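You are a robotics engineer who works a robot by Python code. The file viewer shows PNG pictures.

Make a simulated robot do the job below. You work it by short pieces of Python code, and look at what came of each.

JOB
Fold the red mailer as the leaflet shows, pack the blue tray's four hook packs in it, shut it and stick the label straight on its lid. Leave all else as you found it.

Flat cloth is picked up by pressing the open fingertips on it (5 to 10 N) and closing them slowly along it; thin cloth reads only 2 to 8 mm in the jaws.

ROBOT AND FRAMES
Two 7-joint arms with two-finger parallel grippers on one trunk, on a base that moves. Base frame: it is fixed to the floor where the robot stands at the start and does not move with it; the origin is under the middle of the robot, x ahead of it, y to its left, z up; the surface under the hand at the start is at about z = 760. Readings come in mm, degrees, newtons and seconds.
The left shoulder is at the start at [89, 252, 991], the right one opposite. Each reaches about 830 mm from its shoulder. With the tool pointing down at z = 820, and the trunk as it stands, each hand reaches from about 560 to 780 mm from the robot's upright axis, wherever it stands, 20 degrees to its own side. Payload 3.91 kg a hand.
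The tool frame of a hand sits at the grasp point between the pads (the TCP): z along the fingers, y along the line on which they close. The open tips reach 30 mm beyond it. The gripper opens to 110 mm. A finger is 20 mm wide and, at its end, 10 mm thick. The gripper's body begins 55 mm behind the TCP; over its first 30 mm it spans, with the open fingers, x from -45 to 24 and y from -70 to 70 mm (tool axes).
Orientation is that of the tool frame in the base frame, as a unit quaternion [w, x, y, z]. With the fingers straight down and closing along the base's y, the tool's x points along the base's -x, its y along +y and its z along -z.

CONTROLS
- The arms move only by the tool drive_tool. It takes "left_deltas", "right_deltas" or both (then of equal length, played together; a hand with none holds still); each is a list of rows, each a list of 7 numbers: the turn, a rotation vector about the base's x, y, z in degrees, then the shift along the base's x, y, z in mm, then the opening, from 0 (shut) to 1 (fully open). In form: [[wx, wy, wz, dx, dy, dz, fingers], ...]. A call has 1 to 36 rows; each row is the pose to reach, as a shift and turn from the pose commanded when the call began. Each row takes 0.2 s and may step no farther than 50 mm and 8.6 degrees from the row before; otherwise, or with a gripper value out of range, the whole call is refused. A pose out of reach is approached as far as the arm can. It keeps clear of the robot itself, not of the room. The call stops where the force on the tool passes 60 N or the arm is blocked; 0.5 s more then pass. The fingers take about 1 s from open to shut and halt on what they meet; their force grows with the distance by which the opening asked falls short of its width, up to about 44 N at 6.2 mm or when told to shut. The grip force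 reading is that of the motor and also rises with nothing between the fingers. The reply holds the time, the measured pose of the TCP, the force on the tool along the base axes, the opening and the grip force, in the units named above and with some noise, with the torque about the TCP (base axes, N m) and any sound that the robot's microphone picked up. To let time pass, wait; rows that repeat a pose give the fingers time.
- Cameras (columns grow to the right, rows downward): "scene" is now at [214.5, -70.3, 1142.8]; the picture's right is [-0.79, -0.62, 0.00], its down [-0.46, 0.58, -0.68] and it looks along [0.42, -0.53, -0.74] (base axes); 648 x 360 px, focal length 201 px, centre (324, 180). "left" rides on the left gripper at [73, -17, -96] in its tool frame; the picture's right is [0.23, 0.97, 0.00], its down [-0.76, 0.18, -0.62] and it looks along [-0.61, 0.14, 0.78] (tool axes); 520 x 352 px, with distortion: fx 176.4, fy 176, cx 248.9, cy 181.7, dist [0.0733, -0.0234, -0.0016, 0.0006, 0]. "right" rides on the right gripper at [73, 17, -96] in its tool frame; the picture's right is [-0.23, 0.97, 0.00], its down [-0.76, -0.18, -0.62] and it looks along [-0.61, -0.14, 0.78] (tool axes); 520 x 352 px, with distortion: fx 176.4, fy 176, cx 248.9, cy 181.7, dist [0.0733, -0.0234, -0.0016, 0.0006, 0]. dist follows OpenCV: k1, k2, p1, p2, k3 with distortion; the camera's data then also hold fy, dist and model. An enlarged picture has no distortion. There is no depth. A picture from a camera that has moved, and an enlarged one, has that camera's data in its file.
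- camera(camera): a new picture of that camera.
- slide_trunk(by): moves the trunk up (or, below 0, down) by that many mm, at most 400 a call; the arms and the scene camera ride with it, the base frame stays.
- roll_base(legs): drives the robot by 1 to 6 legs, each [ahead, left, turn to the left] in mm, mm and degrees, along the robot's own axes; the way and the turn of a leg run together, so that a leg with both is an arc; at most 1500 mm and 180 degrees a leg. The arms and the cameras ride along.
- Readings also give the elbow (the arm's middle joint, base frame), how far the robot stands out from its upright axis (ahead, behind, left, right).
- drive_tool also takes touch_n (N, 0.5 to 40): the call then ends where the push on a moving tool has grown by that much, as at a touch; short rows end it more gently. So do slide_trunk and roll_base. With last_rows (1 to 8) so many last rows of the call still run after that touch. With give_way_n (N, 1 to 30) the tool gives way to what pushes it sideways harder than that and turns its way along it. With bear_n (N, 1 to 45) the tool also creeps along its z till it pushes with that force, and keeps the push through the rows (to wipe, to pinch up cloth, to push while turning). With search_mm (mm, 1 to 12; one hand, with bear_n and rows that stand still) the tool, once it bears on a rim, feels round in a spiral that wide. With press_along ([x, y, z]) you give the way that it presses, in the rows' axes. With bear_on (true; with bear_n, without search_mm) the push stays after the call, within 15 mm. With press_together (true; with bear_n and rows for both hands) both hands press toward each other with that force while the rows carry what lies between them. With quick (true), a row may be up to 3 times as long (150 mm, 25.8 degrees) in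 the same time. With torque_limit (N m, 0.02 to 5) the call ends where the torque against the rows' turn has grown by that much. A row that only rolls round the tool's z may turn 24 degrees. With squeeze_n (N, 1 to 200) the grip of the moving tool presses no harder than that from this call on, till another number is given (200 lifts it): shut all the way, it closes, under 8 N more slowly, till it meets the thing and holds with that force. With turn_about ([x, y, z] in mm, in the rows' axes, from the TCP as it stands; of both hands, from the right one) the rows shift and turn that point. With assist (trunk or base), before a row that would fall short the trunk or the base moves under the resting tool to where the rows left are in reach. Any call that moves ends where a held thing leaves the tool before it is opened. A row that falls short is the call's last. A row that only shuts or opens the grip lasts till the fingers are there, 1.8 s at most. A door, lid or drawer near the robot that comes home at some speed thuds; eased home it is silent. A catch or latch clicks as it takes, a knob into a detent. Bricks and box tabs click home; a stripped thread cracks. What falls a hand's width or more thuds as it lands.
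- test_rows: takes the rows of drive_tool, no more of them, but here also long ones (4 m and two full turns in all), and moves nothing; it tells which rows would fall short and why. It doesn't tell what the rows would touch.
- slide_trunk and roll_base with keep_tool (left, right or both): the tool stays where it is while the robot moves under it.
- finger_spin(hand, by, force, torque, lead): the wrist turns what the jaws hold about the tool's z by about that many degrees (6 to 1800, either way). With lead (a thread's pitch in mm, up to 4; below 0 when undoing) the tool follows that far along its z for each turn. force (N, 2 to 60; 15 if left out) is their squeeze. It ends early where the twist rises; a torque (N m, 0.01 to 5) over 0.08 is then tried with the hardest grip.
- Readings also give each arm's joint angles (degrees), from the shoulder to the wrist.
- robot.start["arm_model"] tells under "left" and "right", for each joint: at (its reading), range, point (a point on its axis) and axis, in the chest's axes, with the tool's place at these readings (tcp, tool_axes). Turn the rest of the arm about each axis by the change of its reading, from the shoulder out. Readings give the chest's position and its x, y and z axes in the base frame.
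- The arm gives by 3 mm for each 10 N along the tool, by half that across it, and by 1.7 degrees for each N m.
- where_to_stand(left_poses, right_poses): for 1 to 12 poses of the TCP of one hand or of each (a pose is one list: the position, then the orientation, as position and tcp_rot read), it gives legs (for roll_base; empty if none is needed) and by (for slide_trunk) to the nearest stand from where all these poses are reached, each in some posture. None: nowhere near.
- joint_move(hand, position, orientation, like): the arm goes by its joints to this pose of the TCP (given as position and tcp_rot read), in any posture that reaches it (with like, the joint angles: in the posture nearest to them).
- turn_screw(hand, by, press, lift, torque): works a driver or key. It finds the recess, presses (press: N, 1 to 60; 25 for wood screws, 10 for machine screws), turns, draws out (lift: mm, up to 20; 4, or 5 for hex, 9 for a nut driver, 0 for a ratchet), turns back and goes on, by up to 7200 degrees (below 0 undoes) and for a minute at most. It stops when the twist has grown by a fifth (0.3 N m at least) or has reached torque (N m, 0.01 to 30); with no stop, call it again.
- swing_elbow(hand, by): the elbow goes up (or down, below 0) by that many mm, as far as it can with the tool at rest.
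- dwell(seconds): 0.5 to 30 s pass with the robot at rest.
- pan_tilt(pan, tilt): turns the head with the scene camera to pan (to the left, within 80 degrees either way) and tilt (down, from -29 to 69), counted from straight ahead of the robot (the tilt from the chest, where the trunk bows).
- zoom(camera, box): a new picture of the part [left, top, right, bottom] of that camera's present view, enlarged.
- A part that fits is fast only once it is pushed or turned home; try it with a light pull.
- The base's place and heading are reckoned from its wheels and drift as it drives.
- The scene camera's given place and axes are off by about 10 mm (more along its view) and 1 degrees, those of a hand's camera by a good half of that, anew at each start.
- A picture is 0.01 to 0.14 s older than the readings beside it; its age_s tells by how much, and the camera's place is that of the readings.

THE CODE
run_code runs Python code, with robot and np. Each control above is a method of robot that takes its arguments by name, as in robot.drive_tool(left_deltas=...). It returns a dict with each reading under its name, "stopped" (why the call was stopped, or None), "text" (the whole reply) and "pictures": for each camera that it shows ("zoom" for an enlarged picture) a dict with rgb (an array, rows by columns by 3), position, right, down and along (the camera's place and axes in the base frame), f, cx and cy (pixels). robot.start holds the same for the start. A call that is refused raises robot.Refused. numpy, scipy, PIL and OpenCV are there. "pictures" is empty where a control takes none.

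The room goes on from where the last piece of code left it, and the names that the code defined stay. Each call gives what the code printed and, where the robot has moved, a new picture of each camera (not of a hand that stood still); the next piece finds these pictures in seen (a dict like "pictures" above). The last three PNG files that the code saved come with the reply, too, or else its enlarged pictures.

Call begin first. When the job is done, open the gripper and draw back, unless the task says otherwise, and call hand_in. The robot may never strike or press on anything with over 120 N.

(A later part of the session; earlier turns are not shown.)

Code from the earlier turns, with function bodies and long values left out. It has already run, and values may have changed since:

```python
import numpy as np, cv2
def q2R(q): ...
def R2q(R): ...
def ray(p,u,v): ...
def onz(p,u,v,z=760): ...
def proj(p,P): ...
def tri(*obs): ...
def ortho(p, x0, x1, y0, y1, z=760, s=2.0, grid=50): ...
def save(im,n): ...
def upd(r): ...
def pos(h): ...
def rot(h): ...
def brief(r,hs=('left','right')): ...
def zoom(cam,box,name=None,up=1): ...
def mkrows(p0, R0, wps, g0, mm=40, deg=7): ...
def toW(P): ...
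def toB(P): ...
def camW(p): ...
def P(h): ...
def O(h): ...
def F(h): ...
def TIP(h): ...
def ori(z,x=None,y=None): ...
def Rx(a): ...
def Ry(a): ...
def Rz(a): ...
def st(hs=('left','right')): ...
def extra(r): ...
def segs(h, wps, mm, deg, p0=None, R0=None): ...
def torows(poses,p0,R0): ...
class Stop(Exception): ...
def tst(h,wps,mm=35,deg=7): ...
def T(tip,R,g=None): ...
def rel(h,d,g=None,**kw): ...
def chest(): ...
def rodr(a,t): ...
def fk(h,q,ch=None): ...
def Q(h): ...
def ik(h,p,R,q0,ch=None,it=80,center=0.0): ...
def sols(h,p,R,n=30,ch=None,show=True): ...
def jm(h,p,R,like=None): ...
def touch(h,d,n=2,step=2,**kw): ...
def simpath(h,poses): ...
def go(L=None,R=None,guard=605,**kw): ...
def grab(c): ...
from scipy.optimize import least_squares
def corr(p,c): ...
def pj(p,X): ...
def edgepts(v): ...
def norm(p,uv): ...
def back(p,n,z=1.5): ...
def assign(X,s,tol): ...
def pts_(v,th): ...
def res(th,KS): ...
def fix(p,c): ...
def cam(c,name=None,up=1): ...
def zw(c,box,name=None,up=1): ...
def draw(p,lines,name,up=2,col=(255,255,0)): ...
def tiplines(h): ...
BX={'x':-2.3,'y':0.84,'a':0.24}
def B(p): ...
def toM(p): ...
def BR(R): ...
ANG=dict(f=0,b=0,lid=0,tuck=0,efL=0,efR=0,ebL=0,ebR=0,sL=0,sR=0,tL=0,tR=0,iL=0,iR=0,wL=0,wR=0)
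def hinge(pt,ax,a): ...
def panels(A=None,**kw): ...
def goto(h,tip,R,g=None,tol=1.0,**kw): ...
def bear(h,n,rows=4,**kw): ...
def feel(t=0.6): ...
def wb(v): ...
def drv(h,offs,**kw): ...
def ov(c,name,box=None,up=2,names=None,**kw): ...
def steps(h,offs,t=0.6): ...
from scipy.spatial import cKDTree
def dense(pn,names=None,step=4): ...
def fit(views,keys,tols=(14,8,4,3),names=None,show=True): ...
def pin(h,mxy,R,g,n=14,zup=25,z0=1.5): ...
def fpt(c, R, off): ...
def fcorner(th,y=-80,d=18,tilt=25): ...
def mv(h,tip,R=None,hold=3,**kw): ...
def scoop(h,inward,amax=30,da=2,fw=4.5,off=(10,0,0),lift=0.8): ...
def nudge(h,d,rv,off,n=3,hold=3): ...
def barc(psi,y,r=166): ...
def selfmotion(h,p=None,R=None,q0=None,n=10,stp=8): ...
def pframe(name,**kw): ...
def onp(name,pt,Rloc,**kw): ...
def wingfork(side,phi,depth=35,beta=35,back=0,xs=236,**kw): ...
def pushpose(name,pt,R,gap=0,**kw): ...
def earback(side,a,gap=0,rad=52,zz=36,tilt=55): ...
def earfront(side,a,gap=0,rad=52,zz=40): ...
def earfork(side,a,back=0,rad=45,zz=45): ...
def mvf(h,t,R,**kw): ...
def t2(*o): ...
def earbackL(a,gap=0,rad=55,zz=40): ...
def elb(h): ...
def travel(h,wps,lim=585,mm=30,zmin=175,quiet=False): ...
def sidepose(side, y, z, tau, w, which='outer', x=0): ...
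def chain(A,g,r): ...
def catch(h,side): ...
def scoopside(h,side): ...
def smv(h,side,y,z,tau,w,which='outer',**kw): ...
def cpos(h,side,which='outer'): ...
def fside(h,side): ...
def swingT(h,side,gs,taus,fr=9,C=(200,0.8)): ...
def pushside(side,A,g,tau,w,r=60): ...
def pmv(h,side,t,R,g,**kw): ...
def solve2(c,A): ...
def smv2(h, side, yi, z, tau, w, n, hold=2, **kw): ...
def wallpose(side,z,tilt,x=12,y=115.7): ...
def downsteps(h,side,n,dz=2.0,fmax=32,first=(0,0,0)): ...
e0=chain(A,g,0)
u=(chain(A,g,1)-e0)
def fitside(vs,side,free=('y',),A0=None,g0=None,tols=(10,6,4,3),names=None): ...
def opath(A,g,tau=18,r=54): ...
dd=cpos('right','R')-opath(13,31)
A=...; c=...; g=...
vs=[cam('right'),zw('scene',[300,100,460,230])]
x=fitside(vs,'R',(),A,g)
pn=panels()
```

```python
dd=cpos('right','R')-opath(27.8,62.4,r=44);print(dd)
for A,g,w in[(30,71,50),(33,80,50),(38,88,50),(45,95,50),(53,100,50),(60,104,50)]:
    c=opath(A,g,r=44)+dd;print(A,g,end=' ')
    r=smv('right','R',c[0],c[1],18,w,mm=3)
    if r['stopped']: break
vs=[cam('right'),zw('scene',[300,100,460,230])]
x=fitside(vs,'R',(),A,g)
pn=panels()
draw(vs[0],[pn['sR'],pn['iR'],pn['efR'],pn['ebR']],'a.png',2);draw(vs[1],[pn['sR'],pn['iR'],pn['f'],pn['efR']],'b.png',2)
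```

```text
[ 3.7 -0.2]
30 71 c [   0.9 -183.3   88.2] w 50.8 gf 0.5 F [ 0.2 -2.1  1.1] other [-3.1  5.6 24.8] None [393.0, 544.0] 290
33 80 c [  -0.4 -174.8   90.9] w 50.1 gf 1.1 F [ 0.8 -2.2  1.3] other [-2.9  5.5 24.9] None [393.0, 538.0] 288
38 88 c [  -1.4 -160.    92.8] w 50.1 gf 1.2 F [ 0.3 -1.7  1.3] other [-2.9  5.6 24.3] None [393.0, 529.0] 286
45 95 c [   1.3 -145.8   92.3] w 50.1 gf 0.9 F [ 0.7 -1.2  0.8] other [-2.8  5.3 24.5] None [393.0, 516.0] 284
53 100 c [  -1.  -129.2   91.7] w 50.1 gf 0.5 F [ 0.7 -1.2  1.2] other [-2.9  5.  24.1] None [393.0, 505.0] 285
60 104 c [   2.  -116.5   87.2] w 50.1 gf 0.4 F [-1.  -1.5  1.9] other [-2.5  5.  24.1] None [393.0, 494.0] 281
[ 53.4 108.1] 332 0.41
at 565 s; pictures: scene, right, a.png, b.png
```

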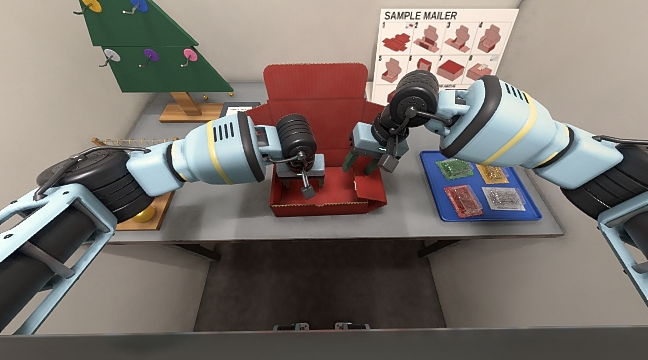

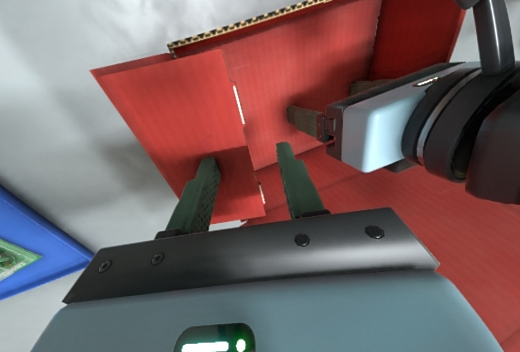

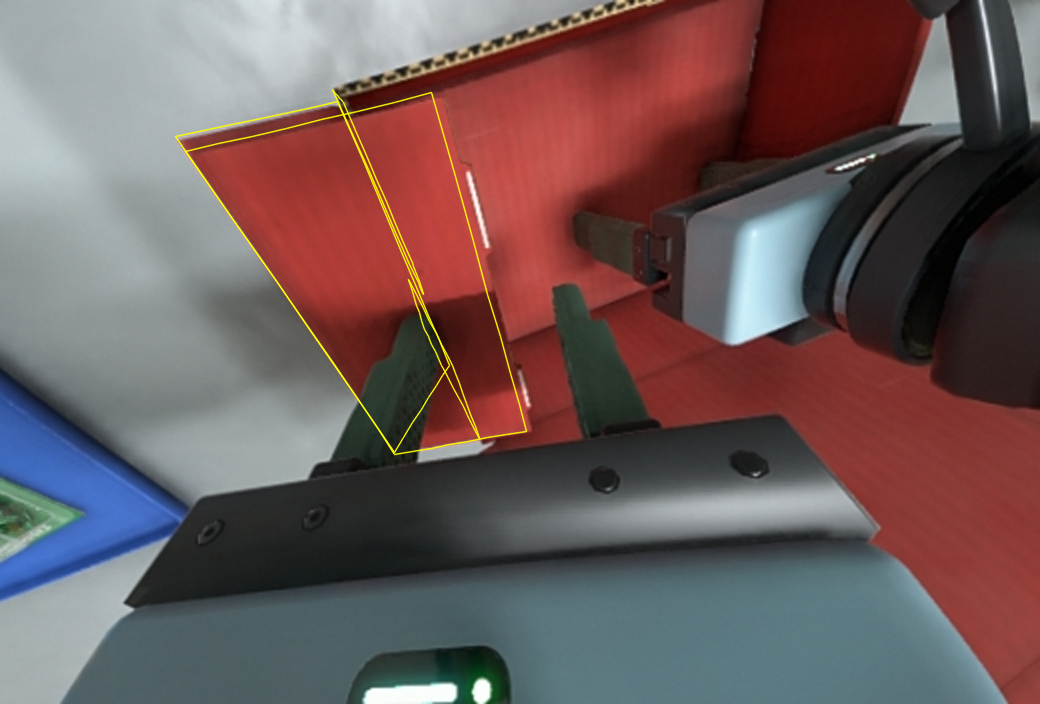

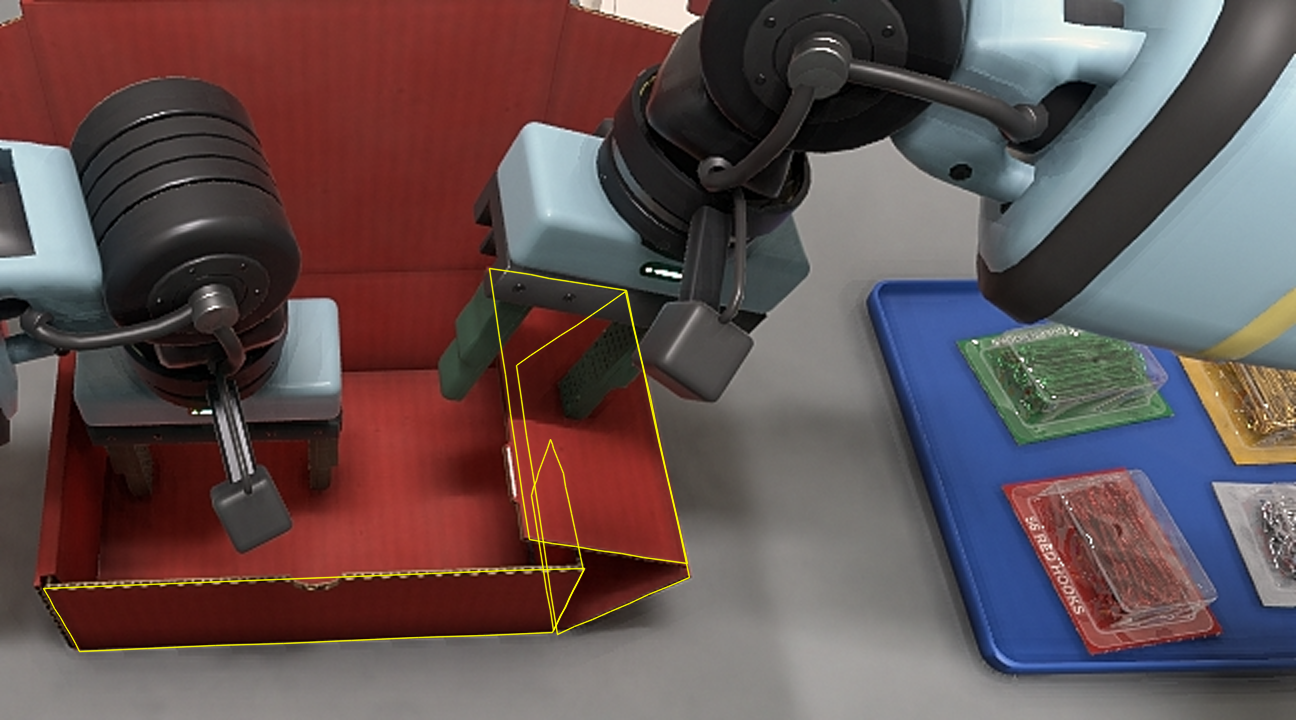

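```python
dd=cpos('right','R')-opath(53.4,108.1,r=48);print(dd)
for A,g,w in[(60,108,50),(68,106,50),(76,102,50),(83,97,50)]:
    c=opath(A,g,r=48)+dd;print(A,g,end=' ')
    r=smv('right','R',c[0],c[1],18,w,mm=3)
    if r['stopped']: break
vs=[cam('right'),zw('scene',[300,100,460,230])]
x=fitside(vs,'R',(),A,g)
pn=panels()
draw(vs[0],[pn['sR'],pn['iR'],pn['efR'],pn['ebR']],'a.png',2);draw(vs[1],[pn['sR'],pn['iR'],pn['f'],pn['efR']],'b.png',2)
```

```text
[-1.5  0.2]
60 108 c [  -0.6 -105.1   88.1] w 50.1 gf 0.4 F [ 1.  -1.3  1.4] other [-2.9  4.8 24.9] None [393.0, 487.0] 281
68 106 c [ -1.6 -95.   86.1] w 50.0 gf 0.2 F [ 0.3 -1.1  2.8] other [-2.2  5.1 25.1] None [393.0, 478.0] 275
76 102 c [  1.4 -82.6  86.3] w 50.0 gf 0.8 F [-1.  -0.9  1.4] other [-2.3  5.2 24.3] None [393.0, 469.0] 276
83 97 c [  0.5 -72.9  85.9] w 50.0 gf 0.1 F [ 0.8 -0.8  1. ] other [-2.7  4.9 24.8] None [393.0, 461.0] 277
[72.4 84.9] 261 0.33
at 570 s; pictures: scene, right, a.png, b.png
```

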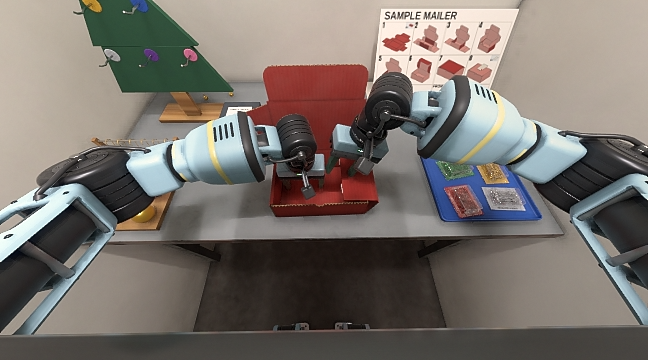

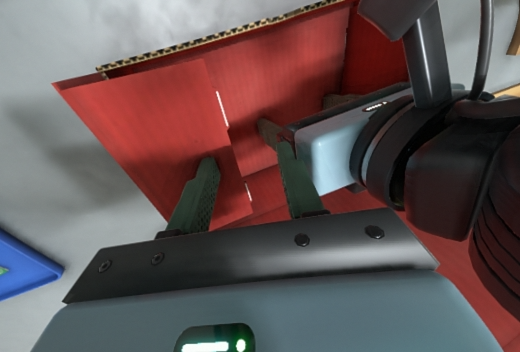

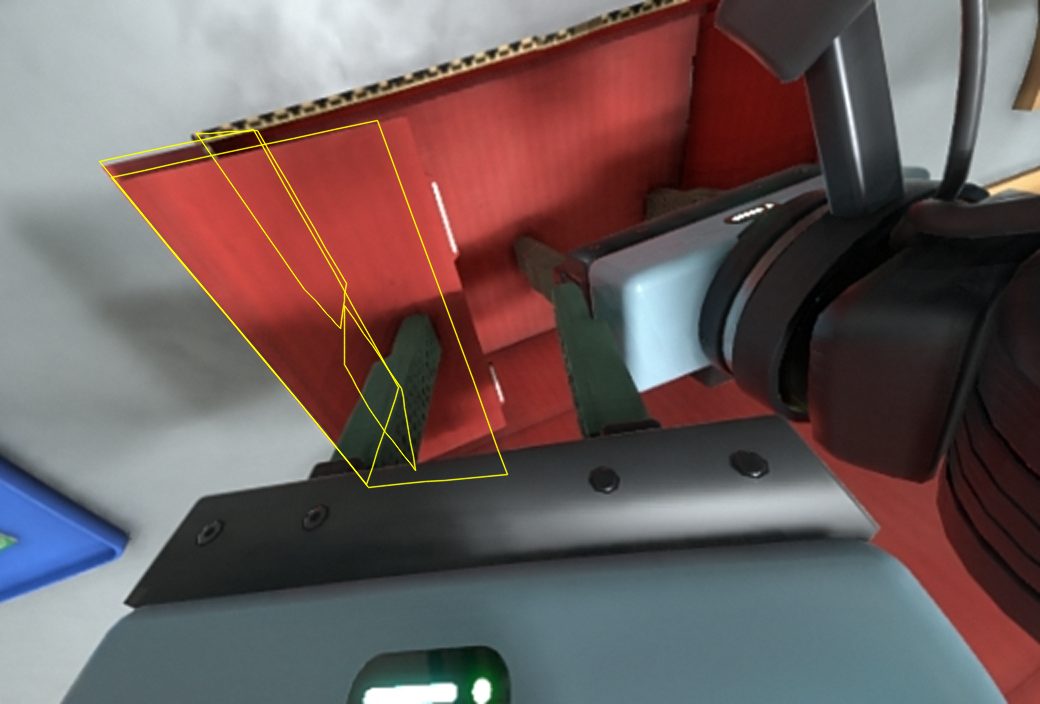

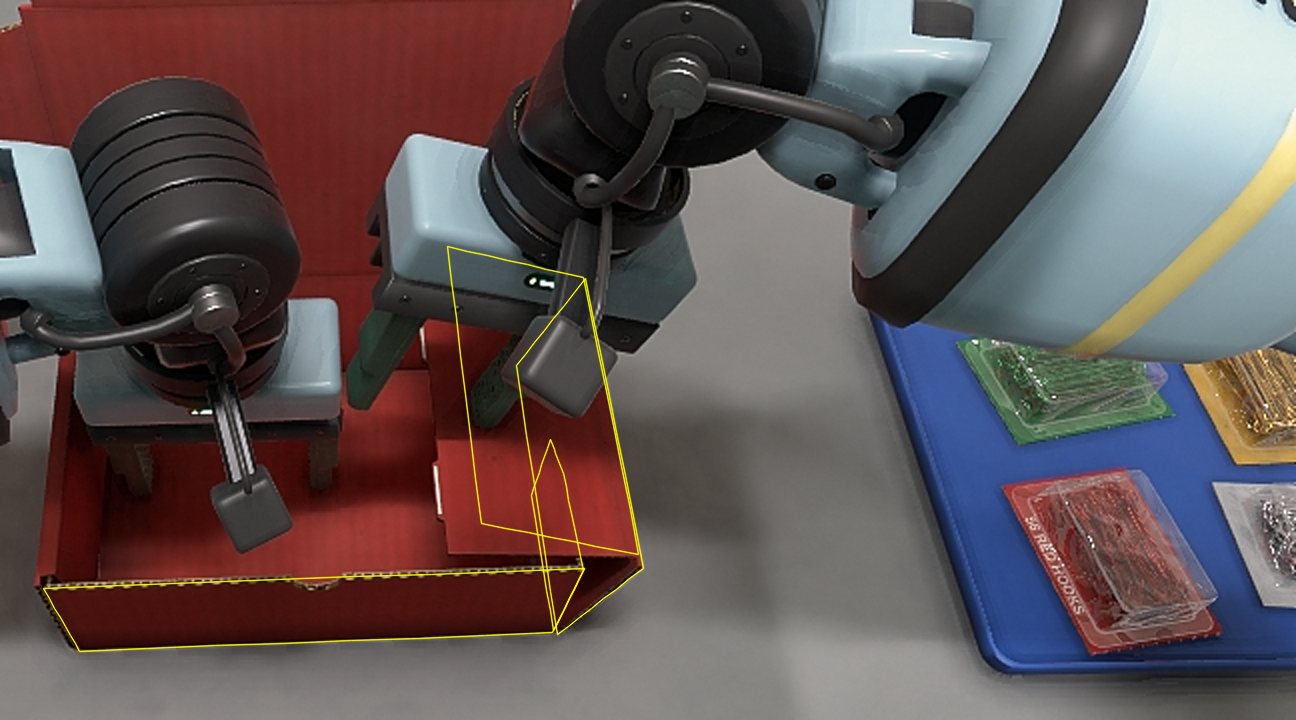

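```python
for A,g in[(68,100),(60,90),(52,80),(45,68),(38,55),(32,48)]:
    c=opath(A,g,r=58);print(A,g,end=' ')
    r=smv('right','R',c[0],c[1],18,50,mm=6,hold=2)
    if r['stopped']: break
vs=[cam('right'),zw('scene',[300,100,460,230])]
x=fitside(vs,'R',(),38,62,tols=(20,12,6,4,3))
pn=panels()
draw(vs[0],[pn['sR'],pn['iR'],pn['efR'],pn['ebR']],'a.png',2);draw(vs[1],[pn['sR'],pn['iR'],pn['f'],pn['efR']],'b.png',2)
```

```text
68 100 c [ -0.5 -90.4  91.8] w 50.0 gf 0.4 F [ 0.9 -0.4  0.7] other [-2.6  4.7 24.5] None [393.0, 475.0] 282
60 90 c [  -0.  -104.9  106.3] w 50.0 gf 0.0 F [-0.1 -0.2  0.6] other [-2.5  4.7 24.1] None [393.0, 487.0] 287
52 80 c [   0.6 -127.8  114.6] w 50.0 gf 0.0 F [ 0.2 -0.4  0.1] other [-2.4  4.9 24.2] None [393.0, 506.0] 296
45 68 c [   1.1 -153.5  115.5] w 50.0 gf 0.0 F [-0.2  0.6  0.2] other [-2.8  4.6 24.5] None [393.0, 525.0] 295
38 55 c [   0.4 -182.2  114.2] w 50.0 gf 0.0 F [ 0.  -0.   0.1] other [-2.7  4.7 24.4] None [393.0, 544.0] 300
32 48 c [  -2.6 -198.9  105.8] w 50.0 gf 0.1 F [0.1 0.1 0. ] other [-2.1  4.6 24.3] None [393.0, 554.0] 296
[38.3 73.1] 379 0.63
at 579 s; pictures: scene, right, a.png, b.png
```

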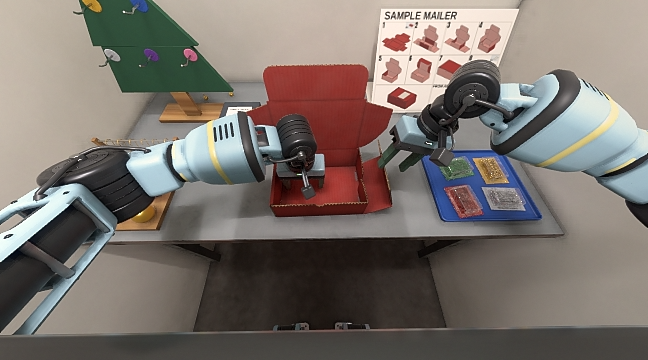

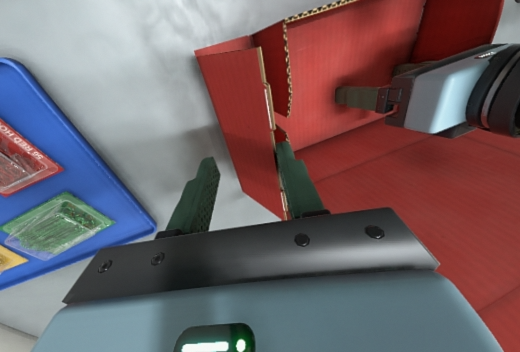

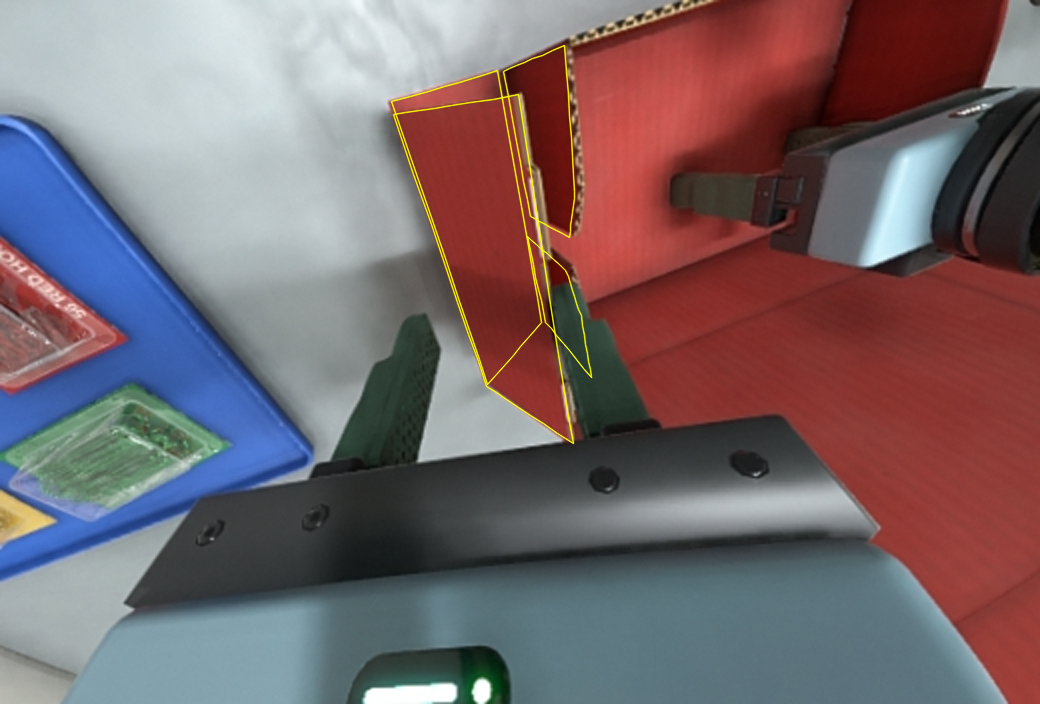

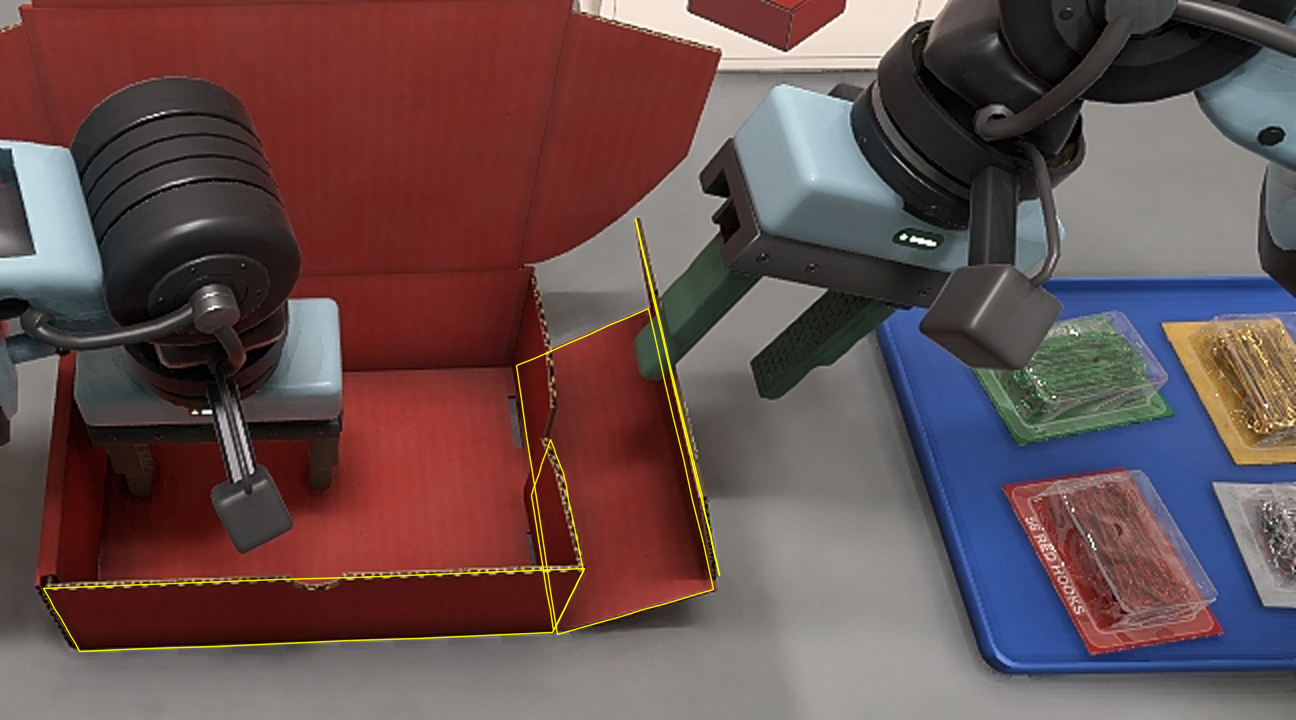

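```python
h,side='right','R'
smv(h,side,193,108,18,50);smv(h,side,200,150,12,50,mm=12)
t,R,g=pushside(side,38,73,0,76,57);out=Rz(BX['a']).apply([0,-1,0])
travel(h,[T(t+out*14+[0,0,38],R,g)])
travel(h,[T(t+out*12,R,g)])
for A,gm in[(38,73),(43,77),(49,82),(56,87)]:
    print(A,gm,end=' ');r=pmv(h,side,*pushside(side,A,gm,0,76,57),mm=4)
vs=[cam('right'),zw('scene',[300,100,460,230])]
x=fitside(vs,'R',(),A,gm)
pn=panels()
draw(vs[0],[pn['sR'],pn['iR'],pn['efR'],pn['ebR']],'a.png',2);draw(vs[1],[pn['sR'],pn['iR'],pn['f'],pn['efR']],'b.png',2)
```

```text
c [   1.  -195.1  107.3] w 50.0 gf 0.1 F [-0.2 -0.2 -0.1] other [-2.1  4.8 24.1] None [393.0, 549.0] 296
c [  -2.3 -199.7  148.9] w 50.0 gf 0.1 F [-0.1  0.   0.5] other [-1.5  3.9 26.3] None [393.0, 543.0] 322
t=581.8 stopped=None
 R tcp=[ -10.8 -216.7  178.3] tip=[ -10.8 -216.9  148.3] z=[ 0. -0. -1.] x=[-1.   -0.03 -0.  ] F=[ 0.3 -0.2  0.9] w=76.4 gf=0.0 elb=[-186. -469.  336.] out=[537.0, 291.0, 393.0, 542.0]
t=582.6 stopped=None
 R tcp=[ -13.7 -212.4  138.6] tip=[ -13.7 -212.5  108.6] z=[-0. -0. -1.] x=[-1.   -0.03  0.  ] F=[-0.5 -0.3  0.1] w=76.4 gf=0.0 elb=[-187. -464.  313.] out=[534.0, 291.0, 393.0, 539.0]
38 73 in [172.1 110.6] out [248.5 110.2] gf 0.0 F [0.4 0.1] other [-1.5  3.5 26.5] None [393.0, 535.0] 314
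43 77 in [157.  111.4] out [233.3 111.6] gf 0.0 F [0.1 0.3] other [-1.2  3.6 25.6] None [393.0, 523.0] 313
49 82 in [144.5 108.8] out [220.8 109. ] gf 0.0 F [0.3 0.4] other [-1.5  3.6 26.1] None [393.0, 513.0] 312
56 87 in [124.  107.9] out [200.3 107.5] gf 0.0 F [0.2 0.4] other [-1.8  3.9 26. ] None [393.0, 499.0] 306
[55.7 89. ] 411 0.46
at 588 s; pictures: scene, right, a.png, b.png
```

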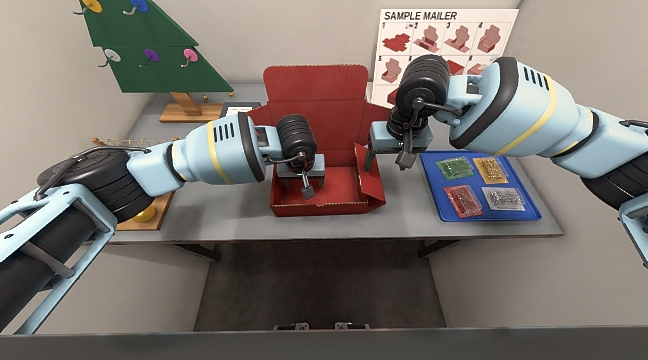

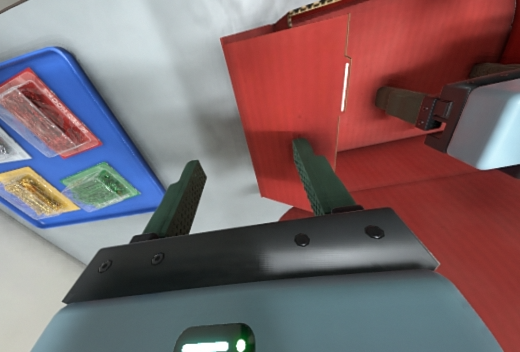

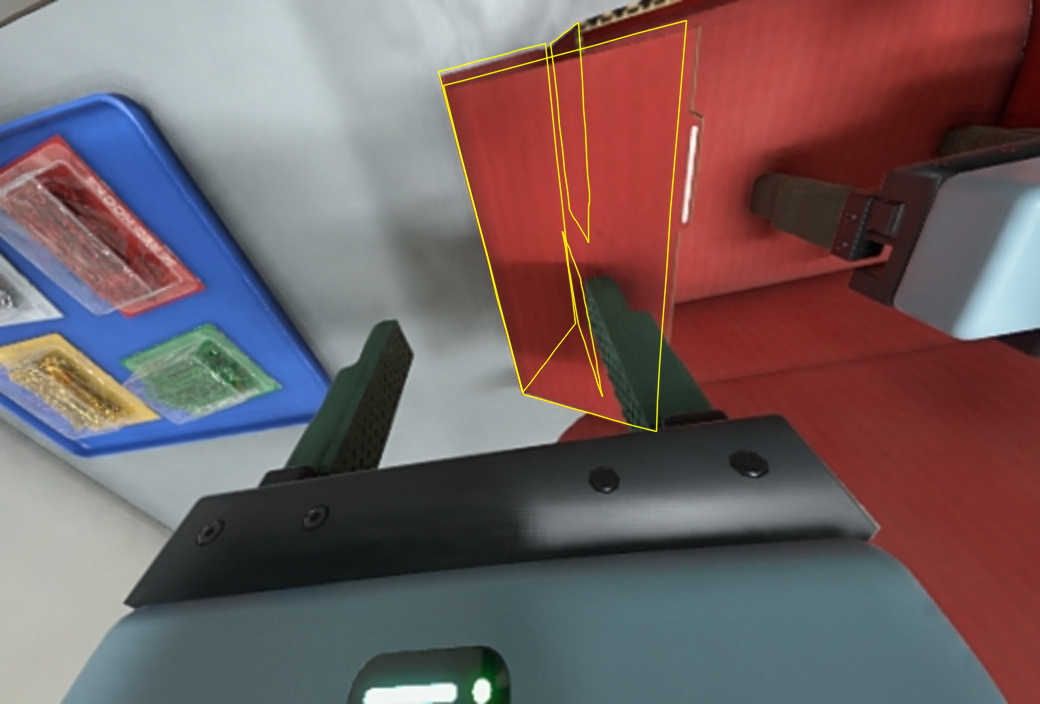

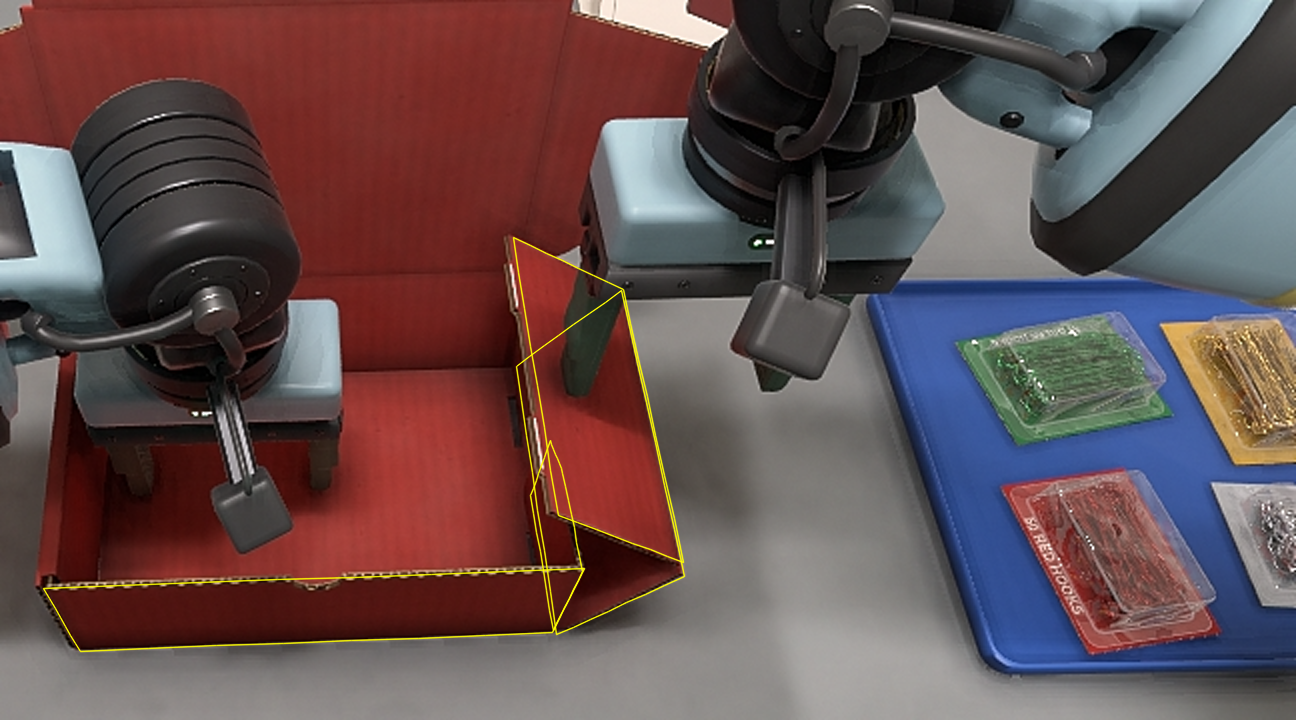

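```python
for A,gm in[(65,92),(73,97),(80,102)]:
    print(A,gm,end=' ');r=pmv(h,side,*pushside(side,A,gm,0,76,57),mm=4)
r=smv2(h,side,74,69,0,140-74,5)
vs=[cam('right','a.png',2),zw('scene',[290,110,410,230],'b.png',2),cam('left','c.png',2)]
```

```text
65 92 in [107.   99.7] out [183.3  99.7] gf 0.0 F [0.3 0.2] other [-1.6  3.5 26.4] None [393.0, 484.0] 306
73 97 in [89.8 94. ] out [166.1  94. ] gf 0.0 F [0.8 0.7] other [-1.7  3.3 26.2] None [393.0, 470.0] 300
80 102 in [80.2 81.7] out [156.5  81.7] gf 0.0 F [0.2 1.1] other [-1.5  3.5 26.1] None [393.0, 461.0] 293
in [72.6 72.9] out [139.   72.5] w 66.4 gf 1.1 F [-2.2  5.2] other [-0.8  2.7 26.1] None [393.0, 450.0] 287
at 594 s; pictures: scene, right, a.png, b.png, c.png
```

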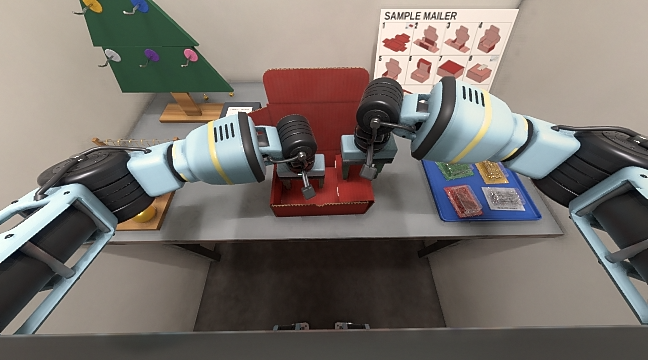

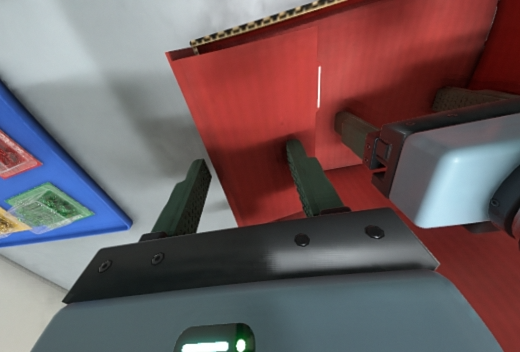

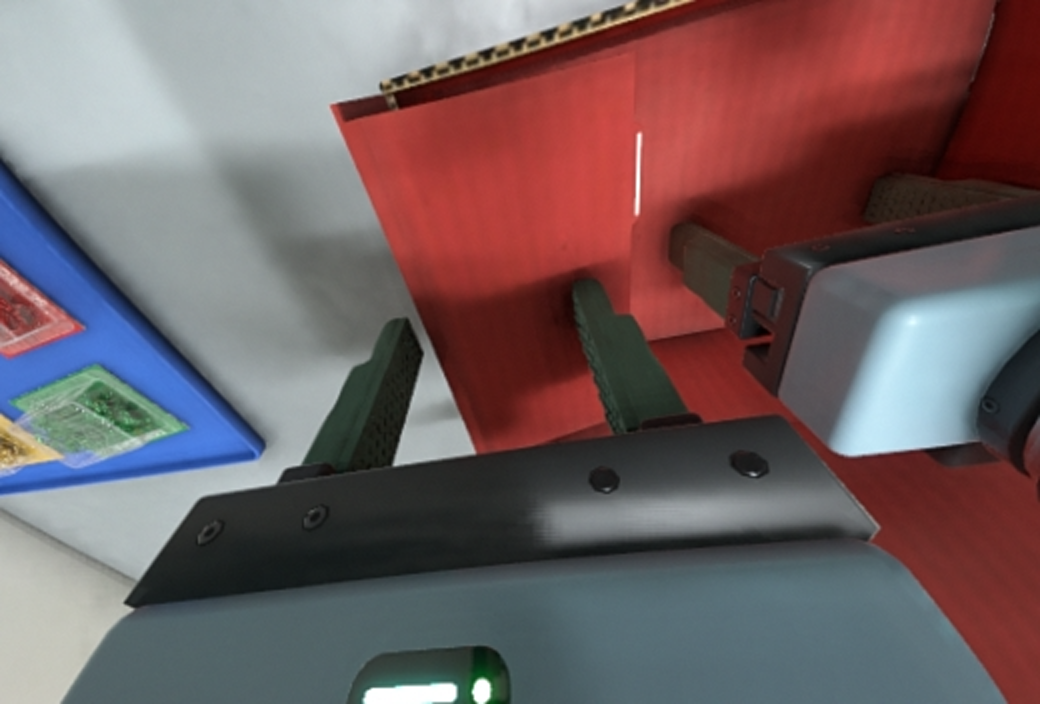

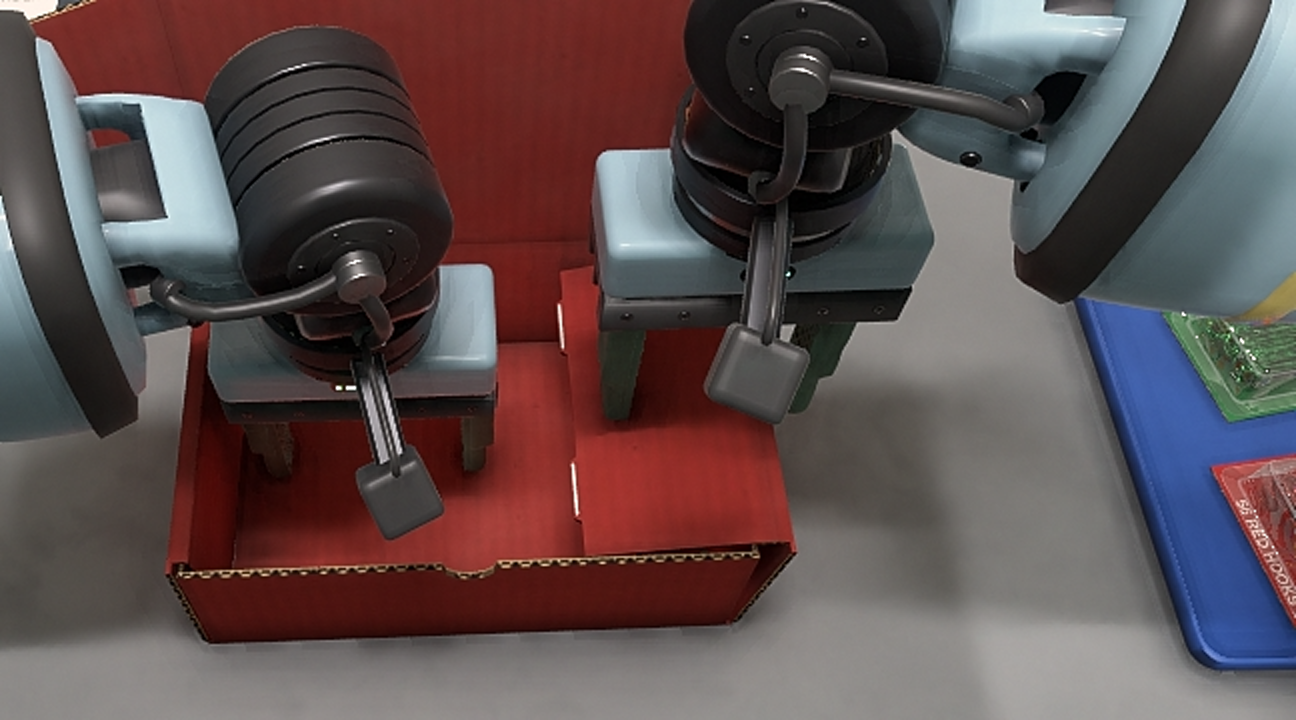

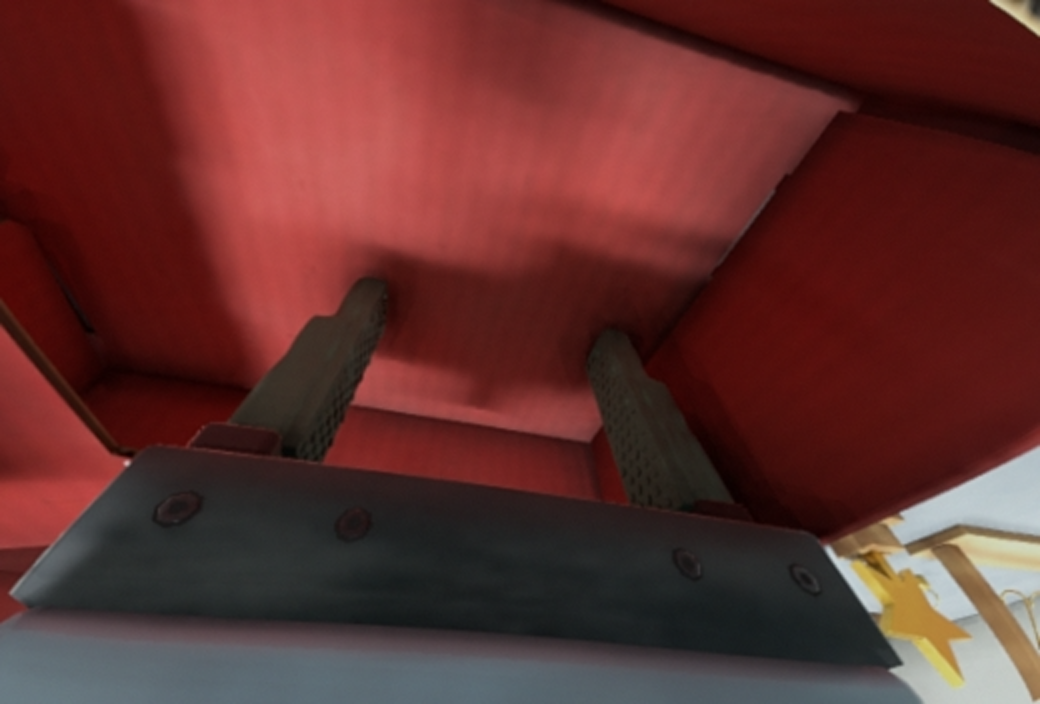

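```python
for yi,z,yo in[(70,67,130),(69,61,123),(71,55,121),(74,49,120.5)]:
    r=smv2(h,side,yi,z,0,yo-yi,4)
    if r['stopped'] or np.linalg.norm(fside(h,side))>14: break
vs=[cam('right','a.png',2),zw('scene',[290,110,410,230],'b.png',2),cam('left','c.png',2)]
```

```text
in [68.8 65. ] out [128.4  65.2] w 59.6 gf 0.2 F [-0.9  3.6] other [-0.9  3.4 25.9] None [393.0, 442.0] 282
in [70.4 60.5] out [124.9  60.5] w 54.5 gf 0.6 F [0.2 2.3] other [-1.3  2.8 26.1] None [393.0, 442.0] 280
in [71.5 54.1] out [121.8  54.1] w 50.3 gf 0.1 F [0.5 1.9] other [-1.3  3.2 26.2] None [393.0, 440.0] 278
in [74.3 50.5] out [120.9  50.5] w 46.6 gf 0.3 F [2.  2.6] other [-1.1  3.6 25.8] None [393.0, 439.0] 277
at 600 s; pictures: scene, right, a.png, b.png, c.png
```

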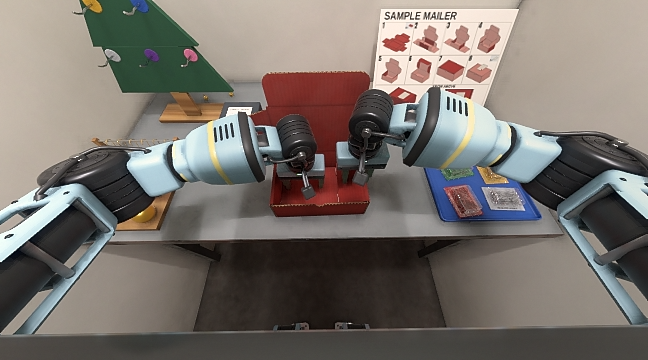

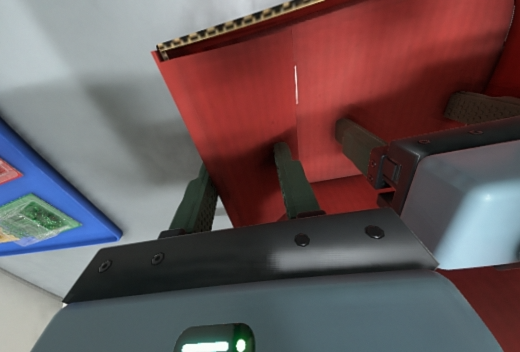

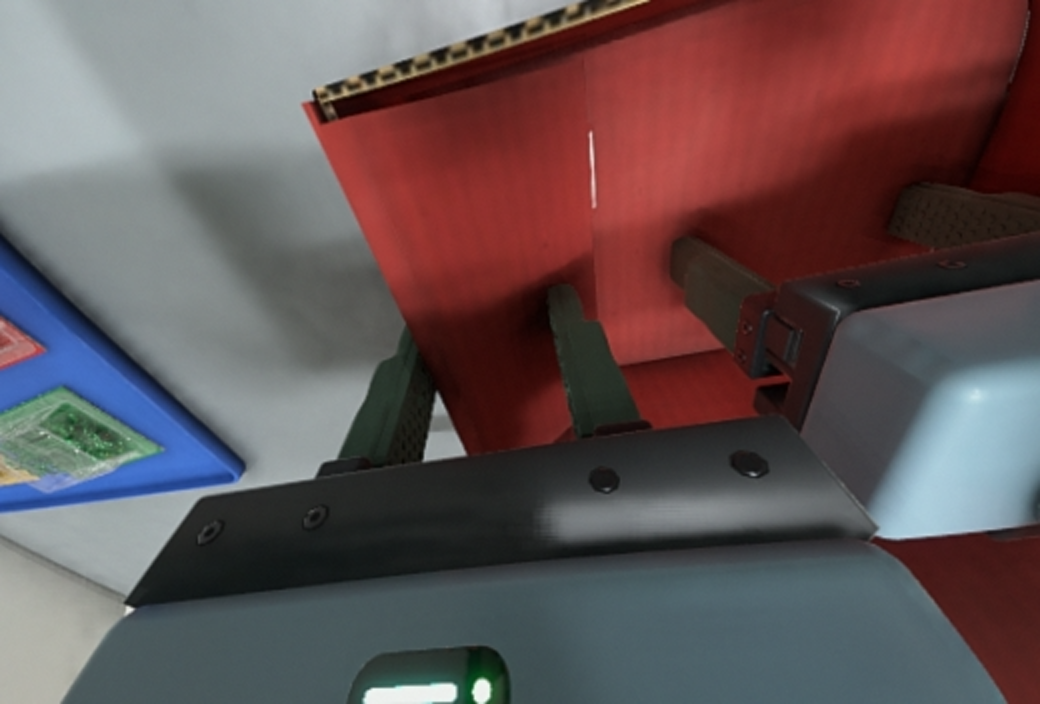

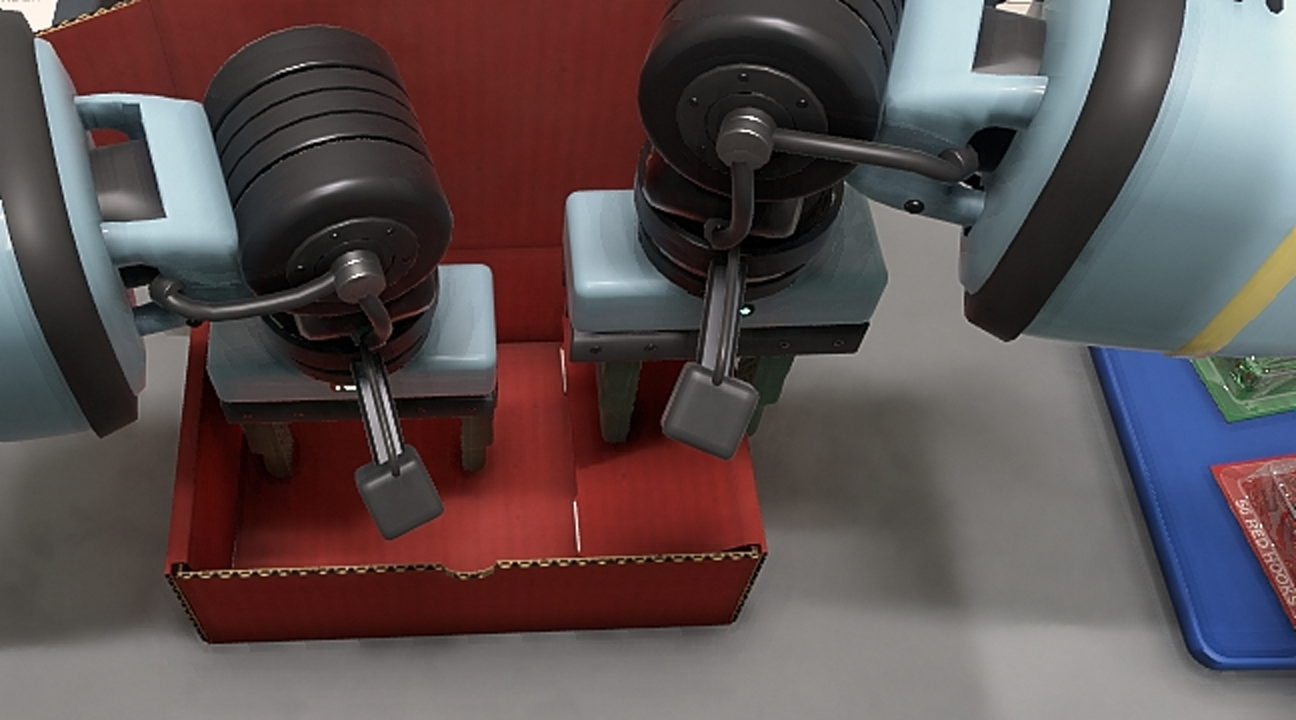

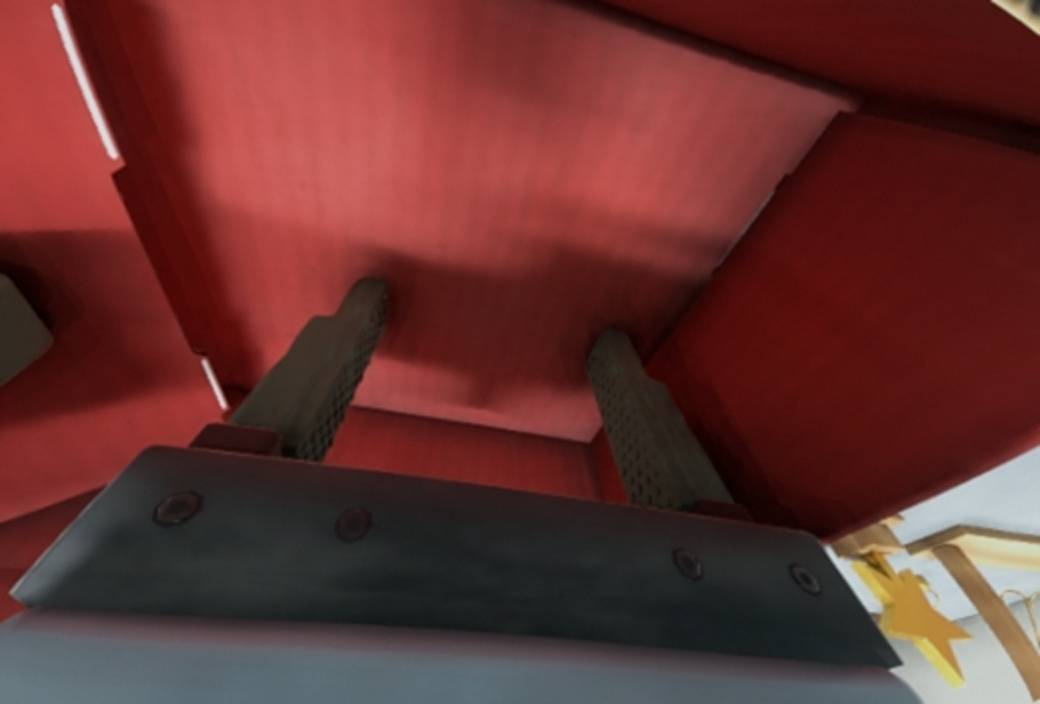

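```python
for yi,z,yo in[(79,44,120.3),(85,40,120),(91,38,119.8),(97,38,119.5),(102,39,119.7),(105.5,40,120)]:
    r=smv2(h,side,yi,z,0,yo-yi,3)
    if r['stopped'] or np.linalg.norm(fside(h,side))>14 or r[h+'_finger_force']>14: break
vs=[cam('right','a.png',2),zw('scene',[290,110,410,230],'b.png',2),cam('left','c.png',2)]
```

```text
in [79.1 45.5] out [120.2  45.7] w 41.1 gf 2.2 F [1.5 3.4] other [-1.1  3.2 26.4] None [393.0, 442.0] 276
  >> stopped in row 5 (right hand): the held thing left the tool; the commanded pose is now the measured one
in [84.2 40.6] out [121.2  40.6] w 37.0 gf 3.9 F [3.9 5.9] other [ 0.1  3.9 25.6] stopped in row 5 (right hand): the held thing left the tool; the commanded pose is now the measured one [393.0, 445.0] 275
at 603 s; pictures: scene, right, a.png, b.png, c.png
```

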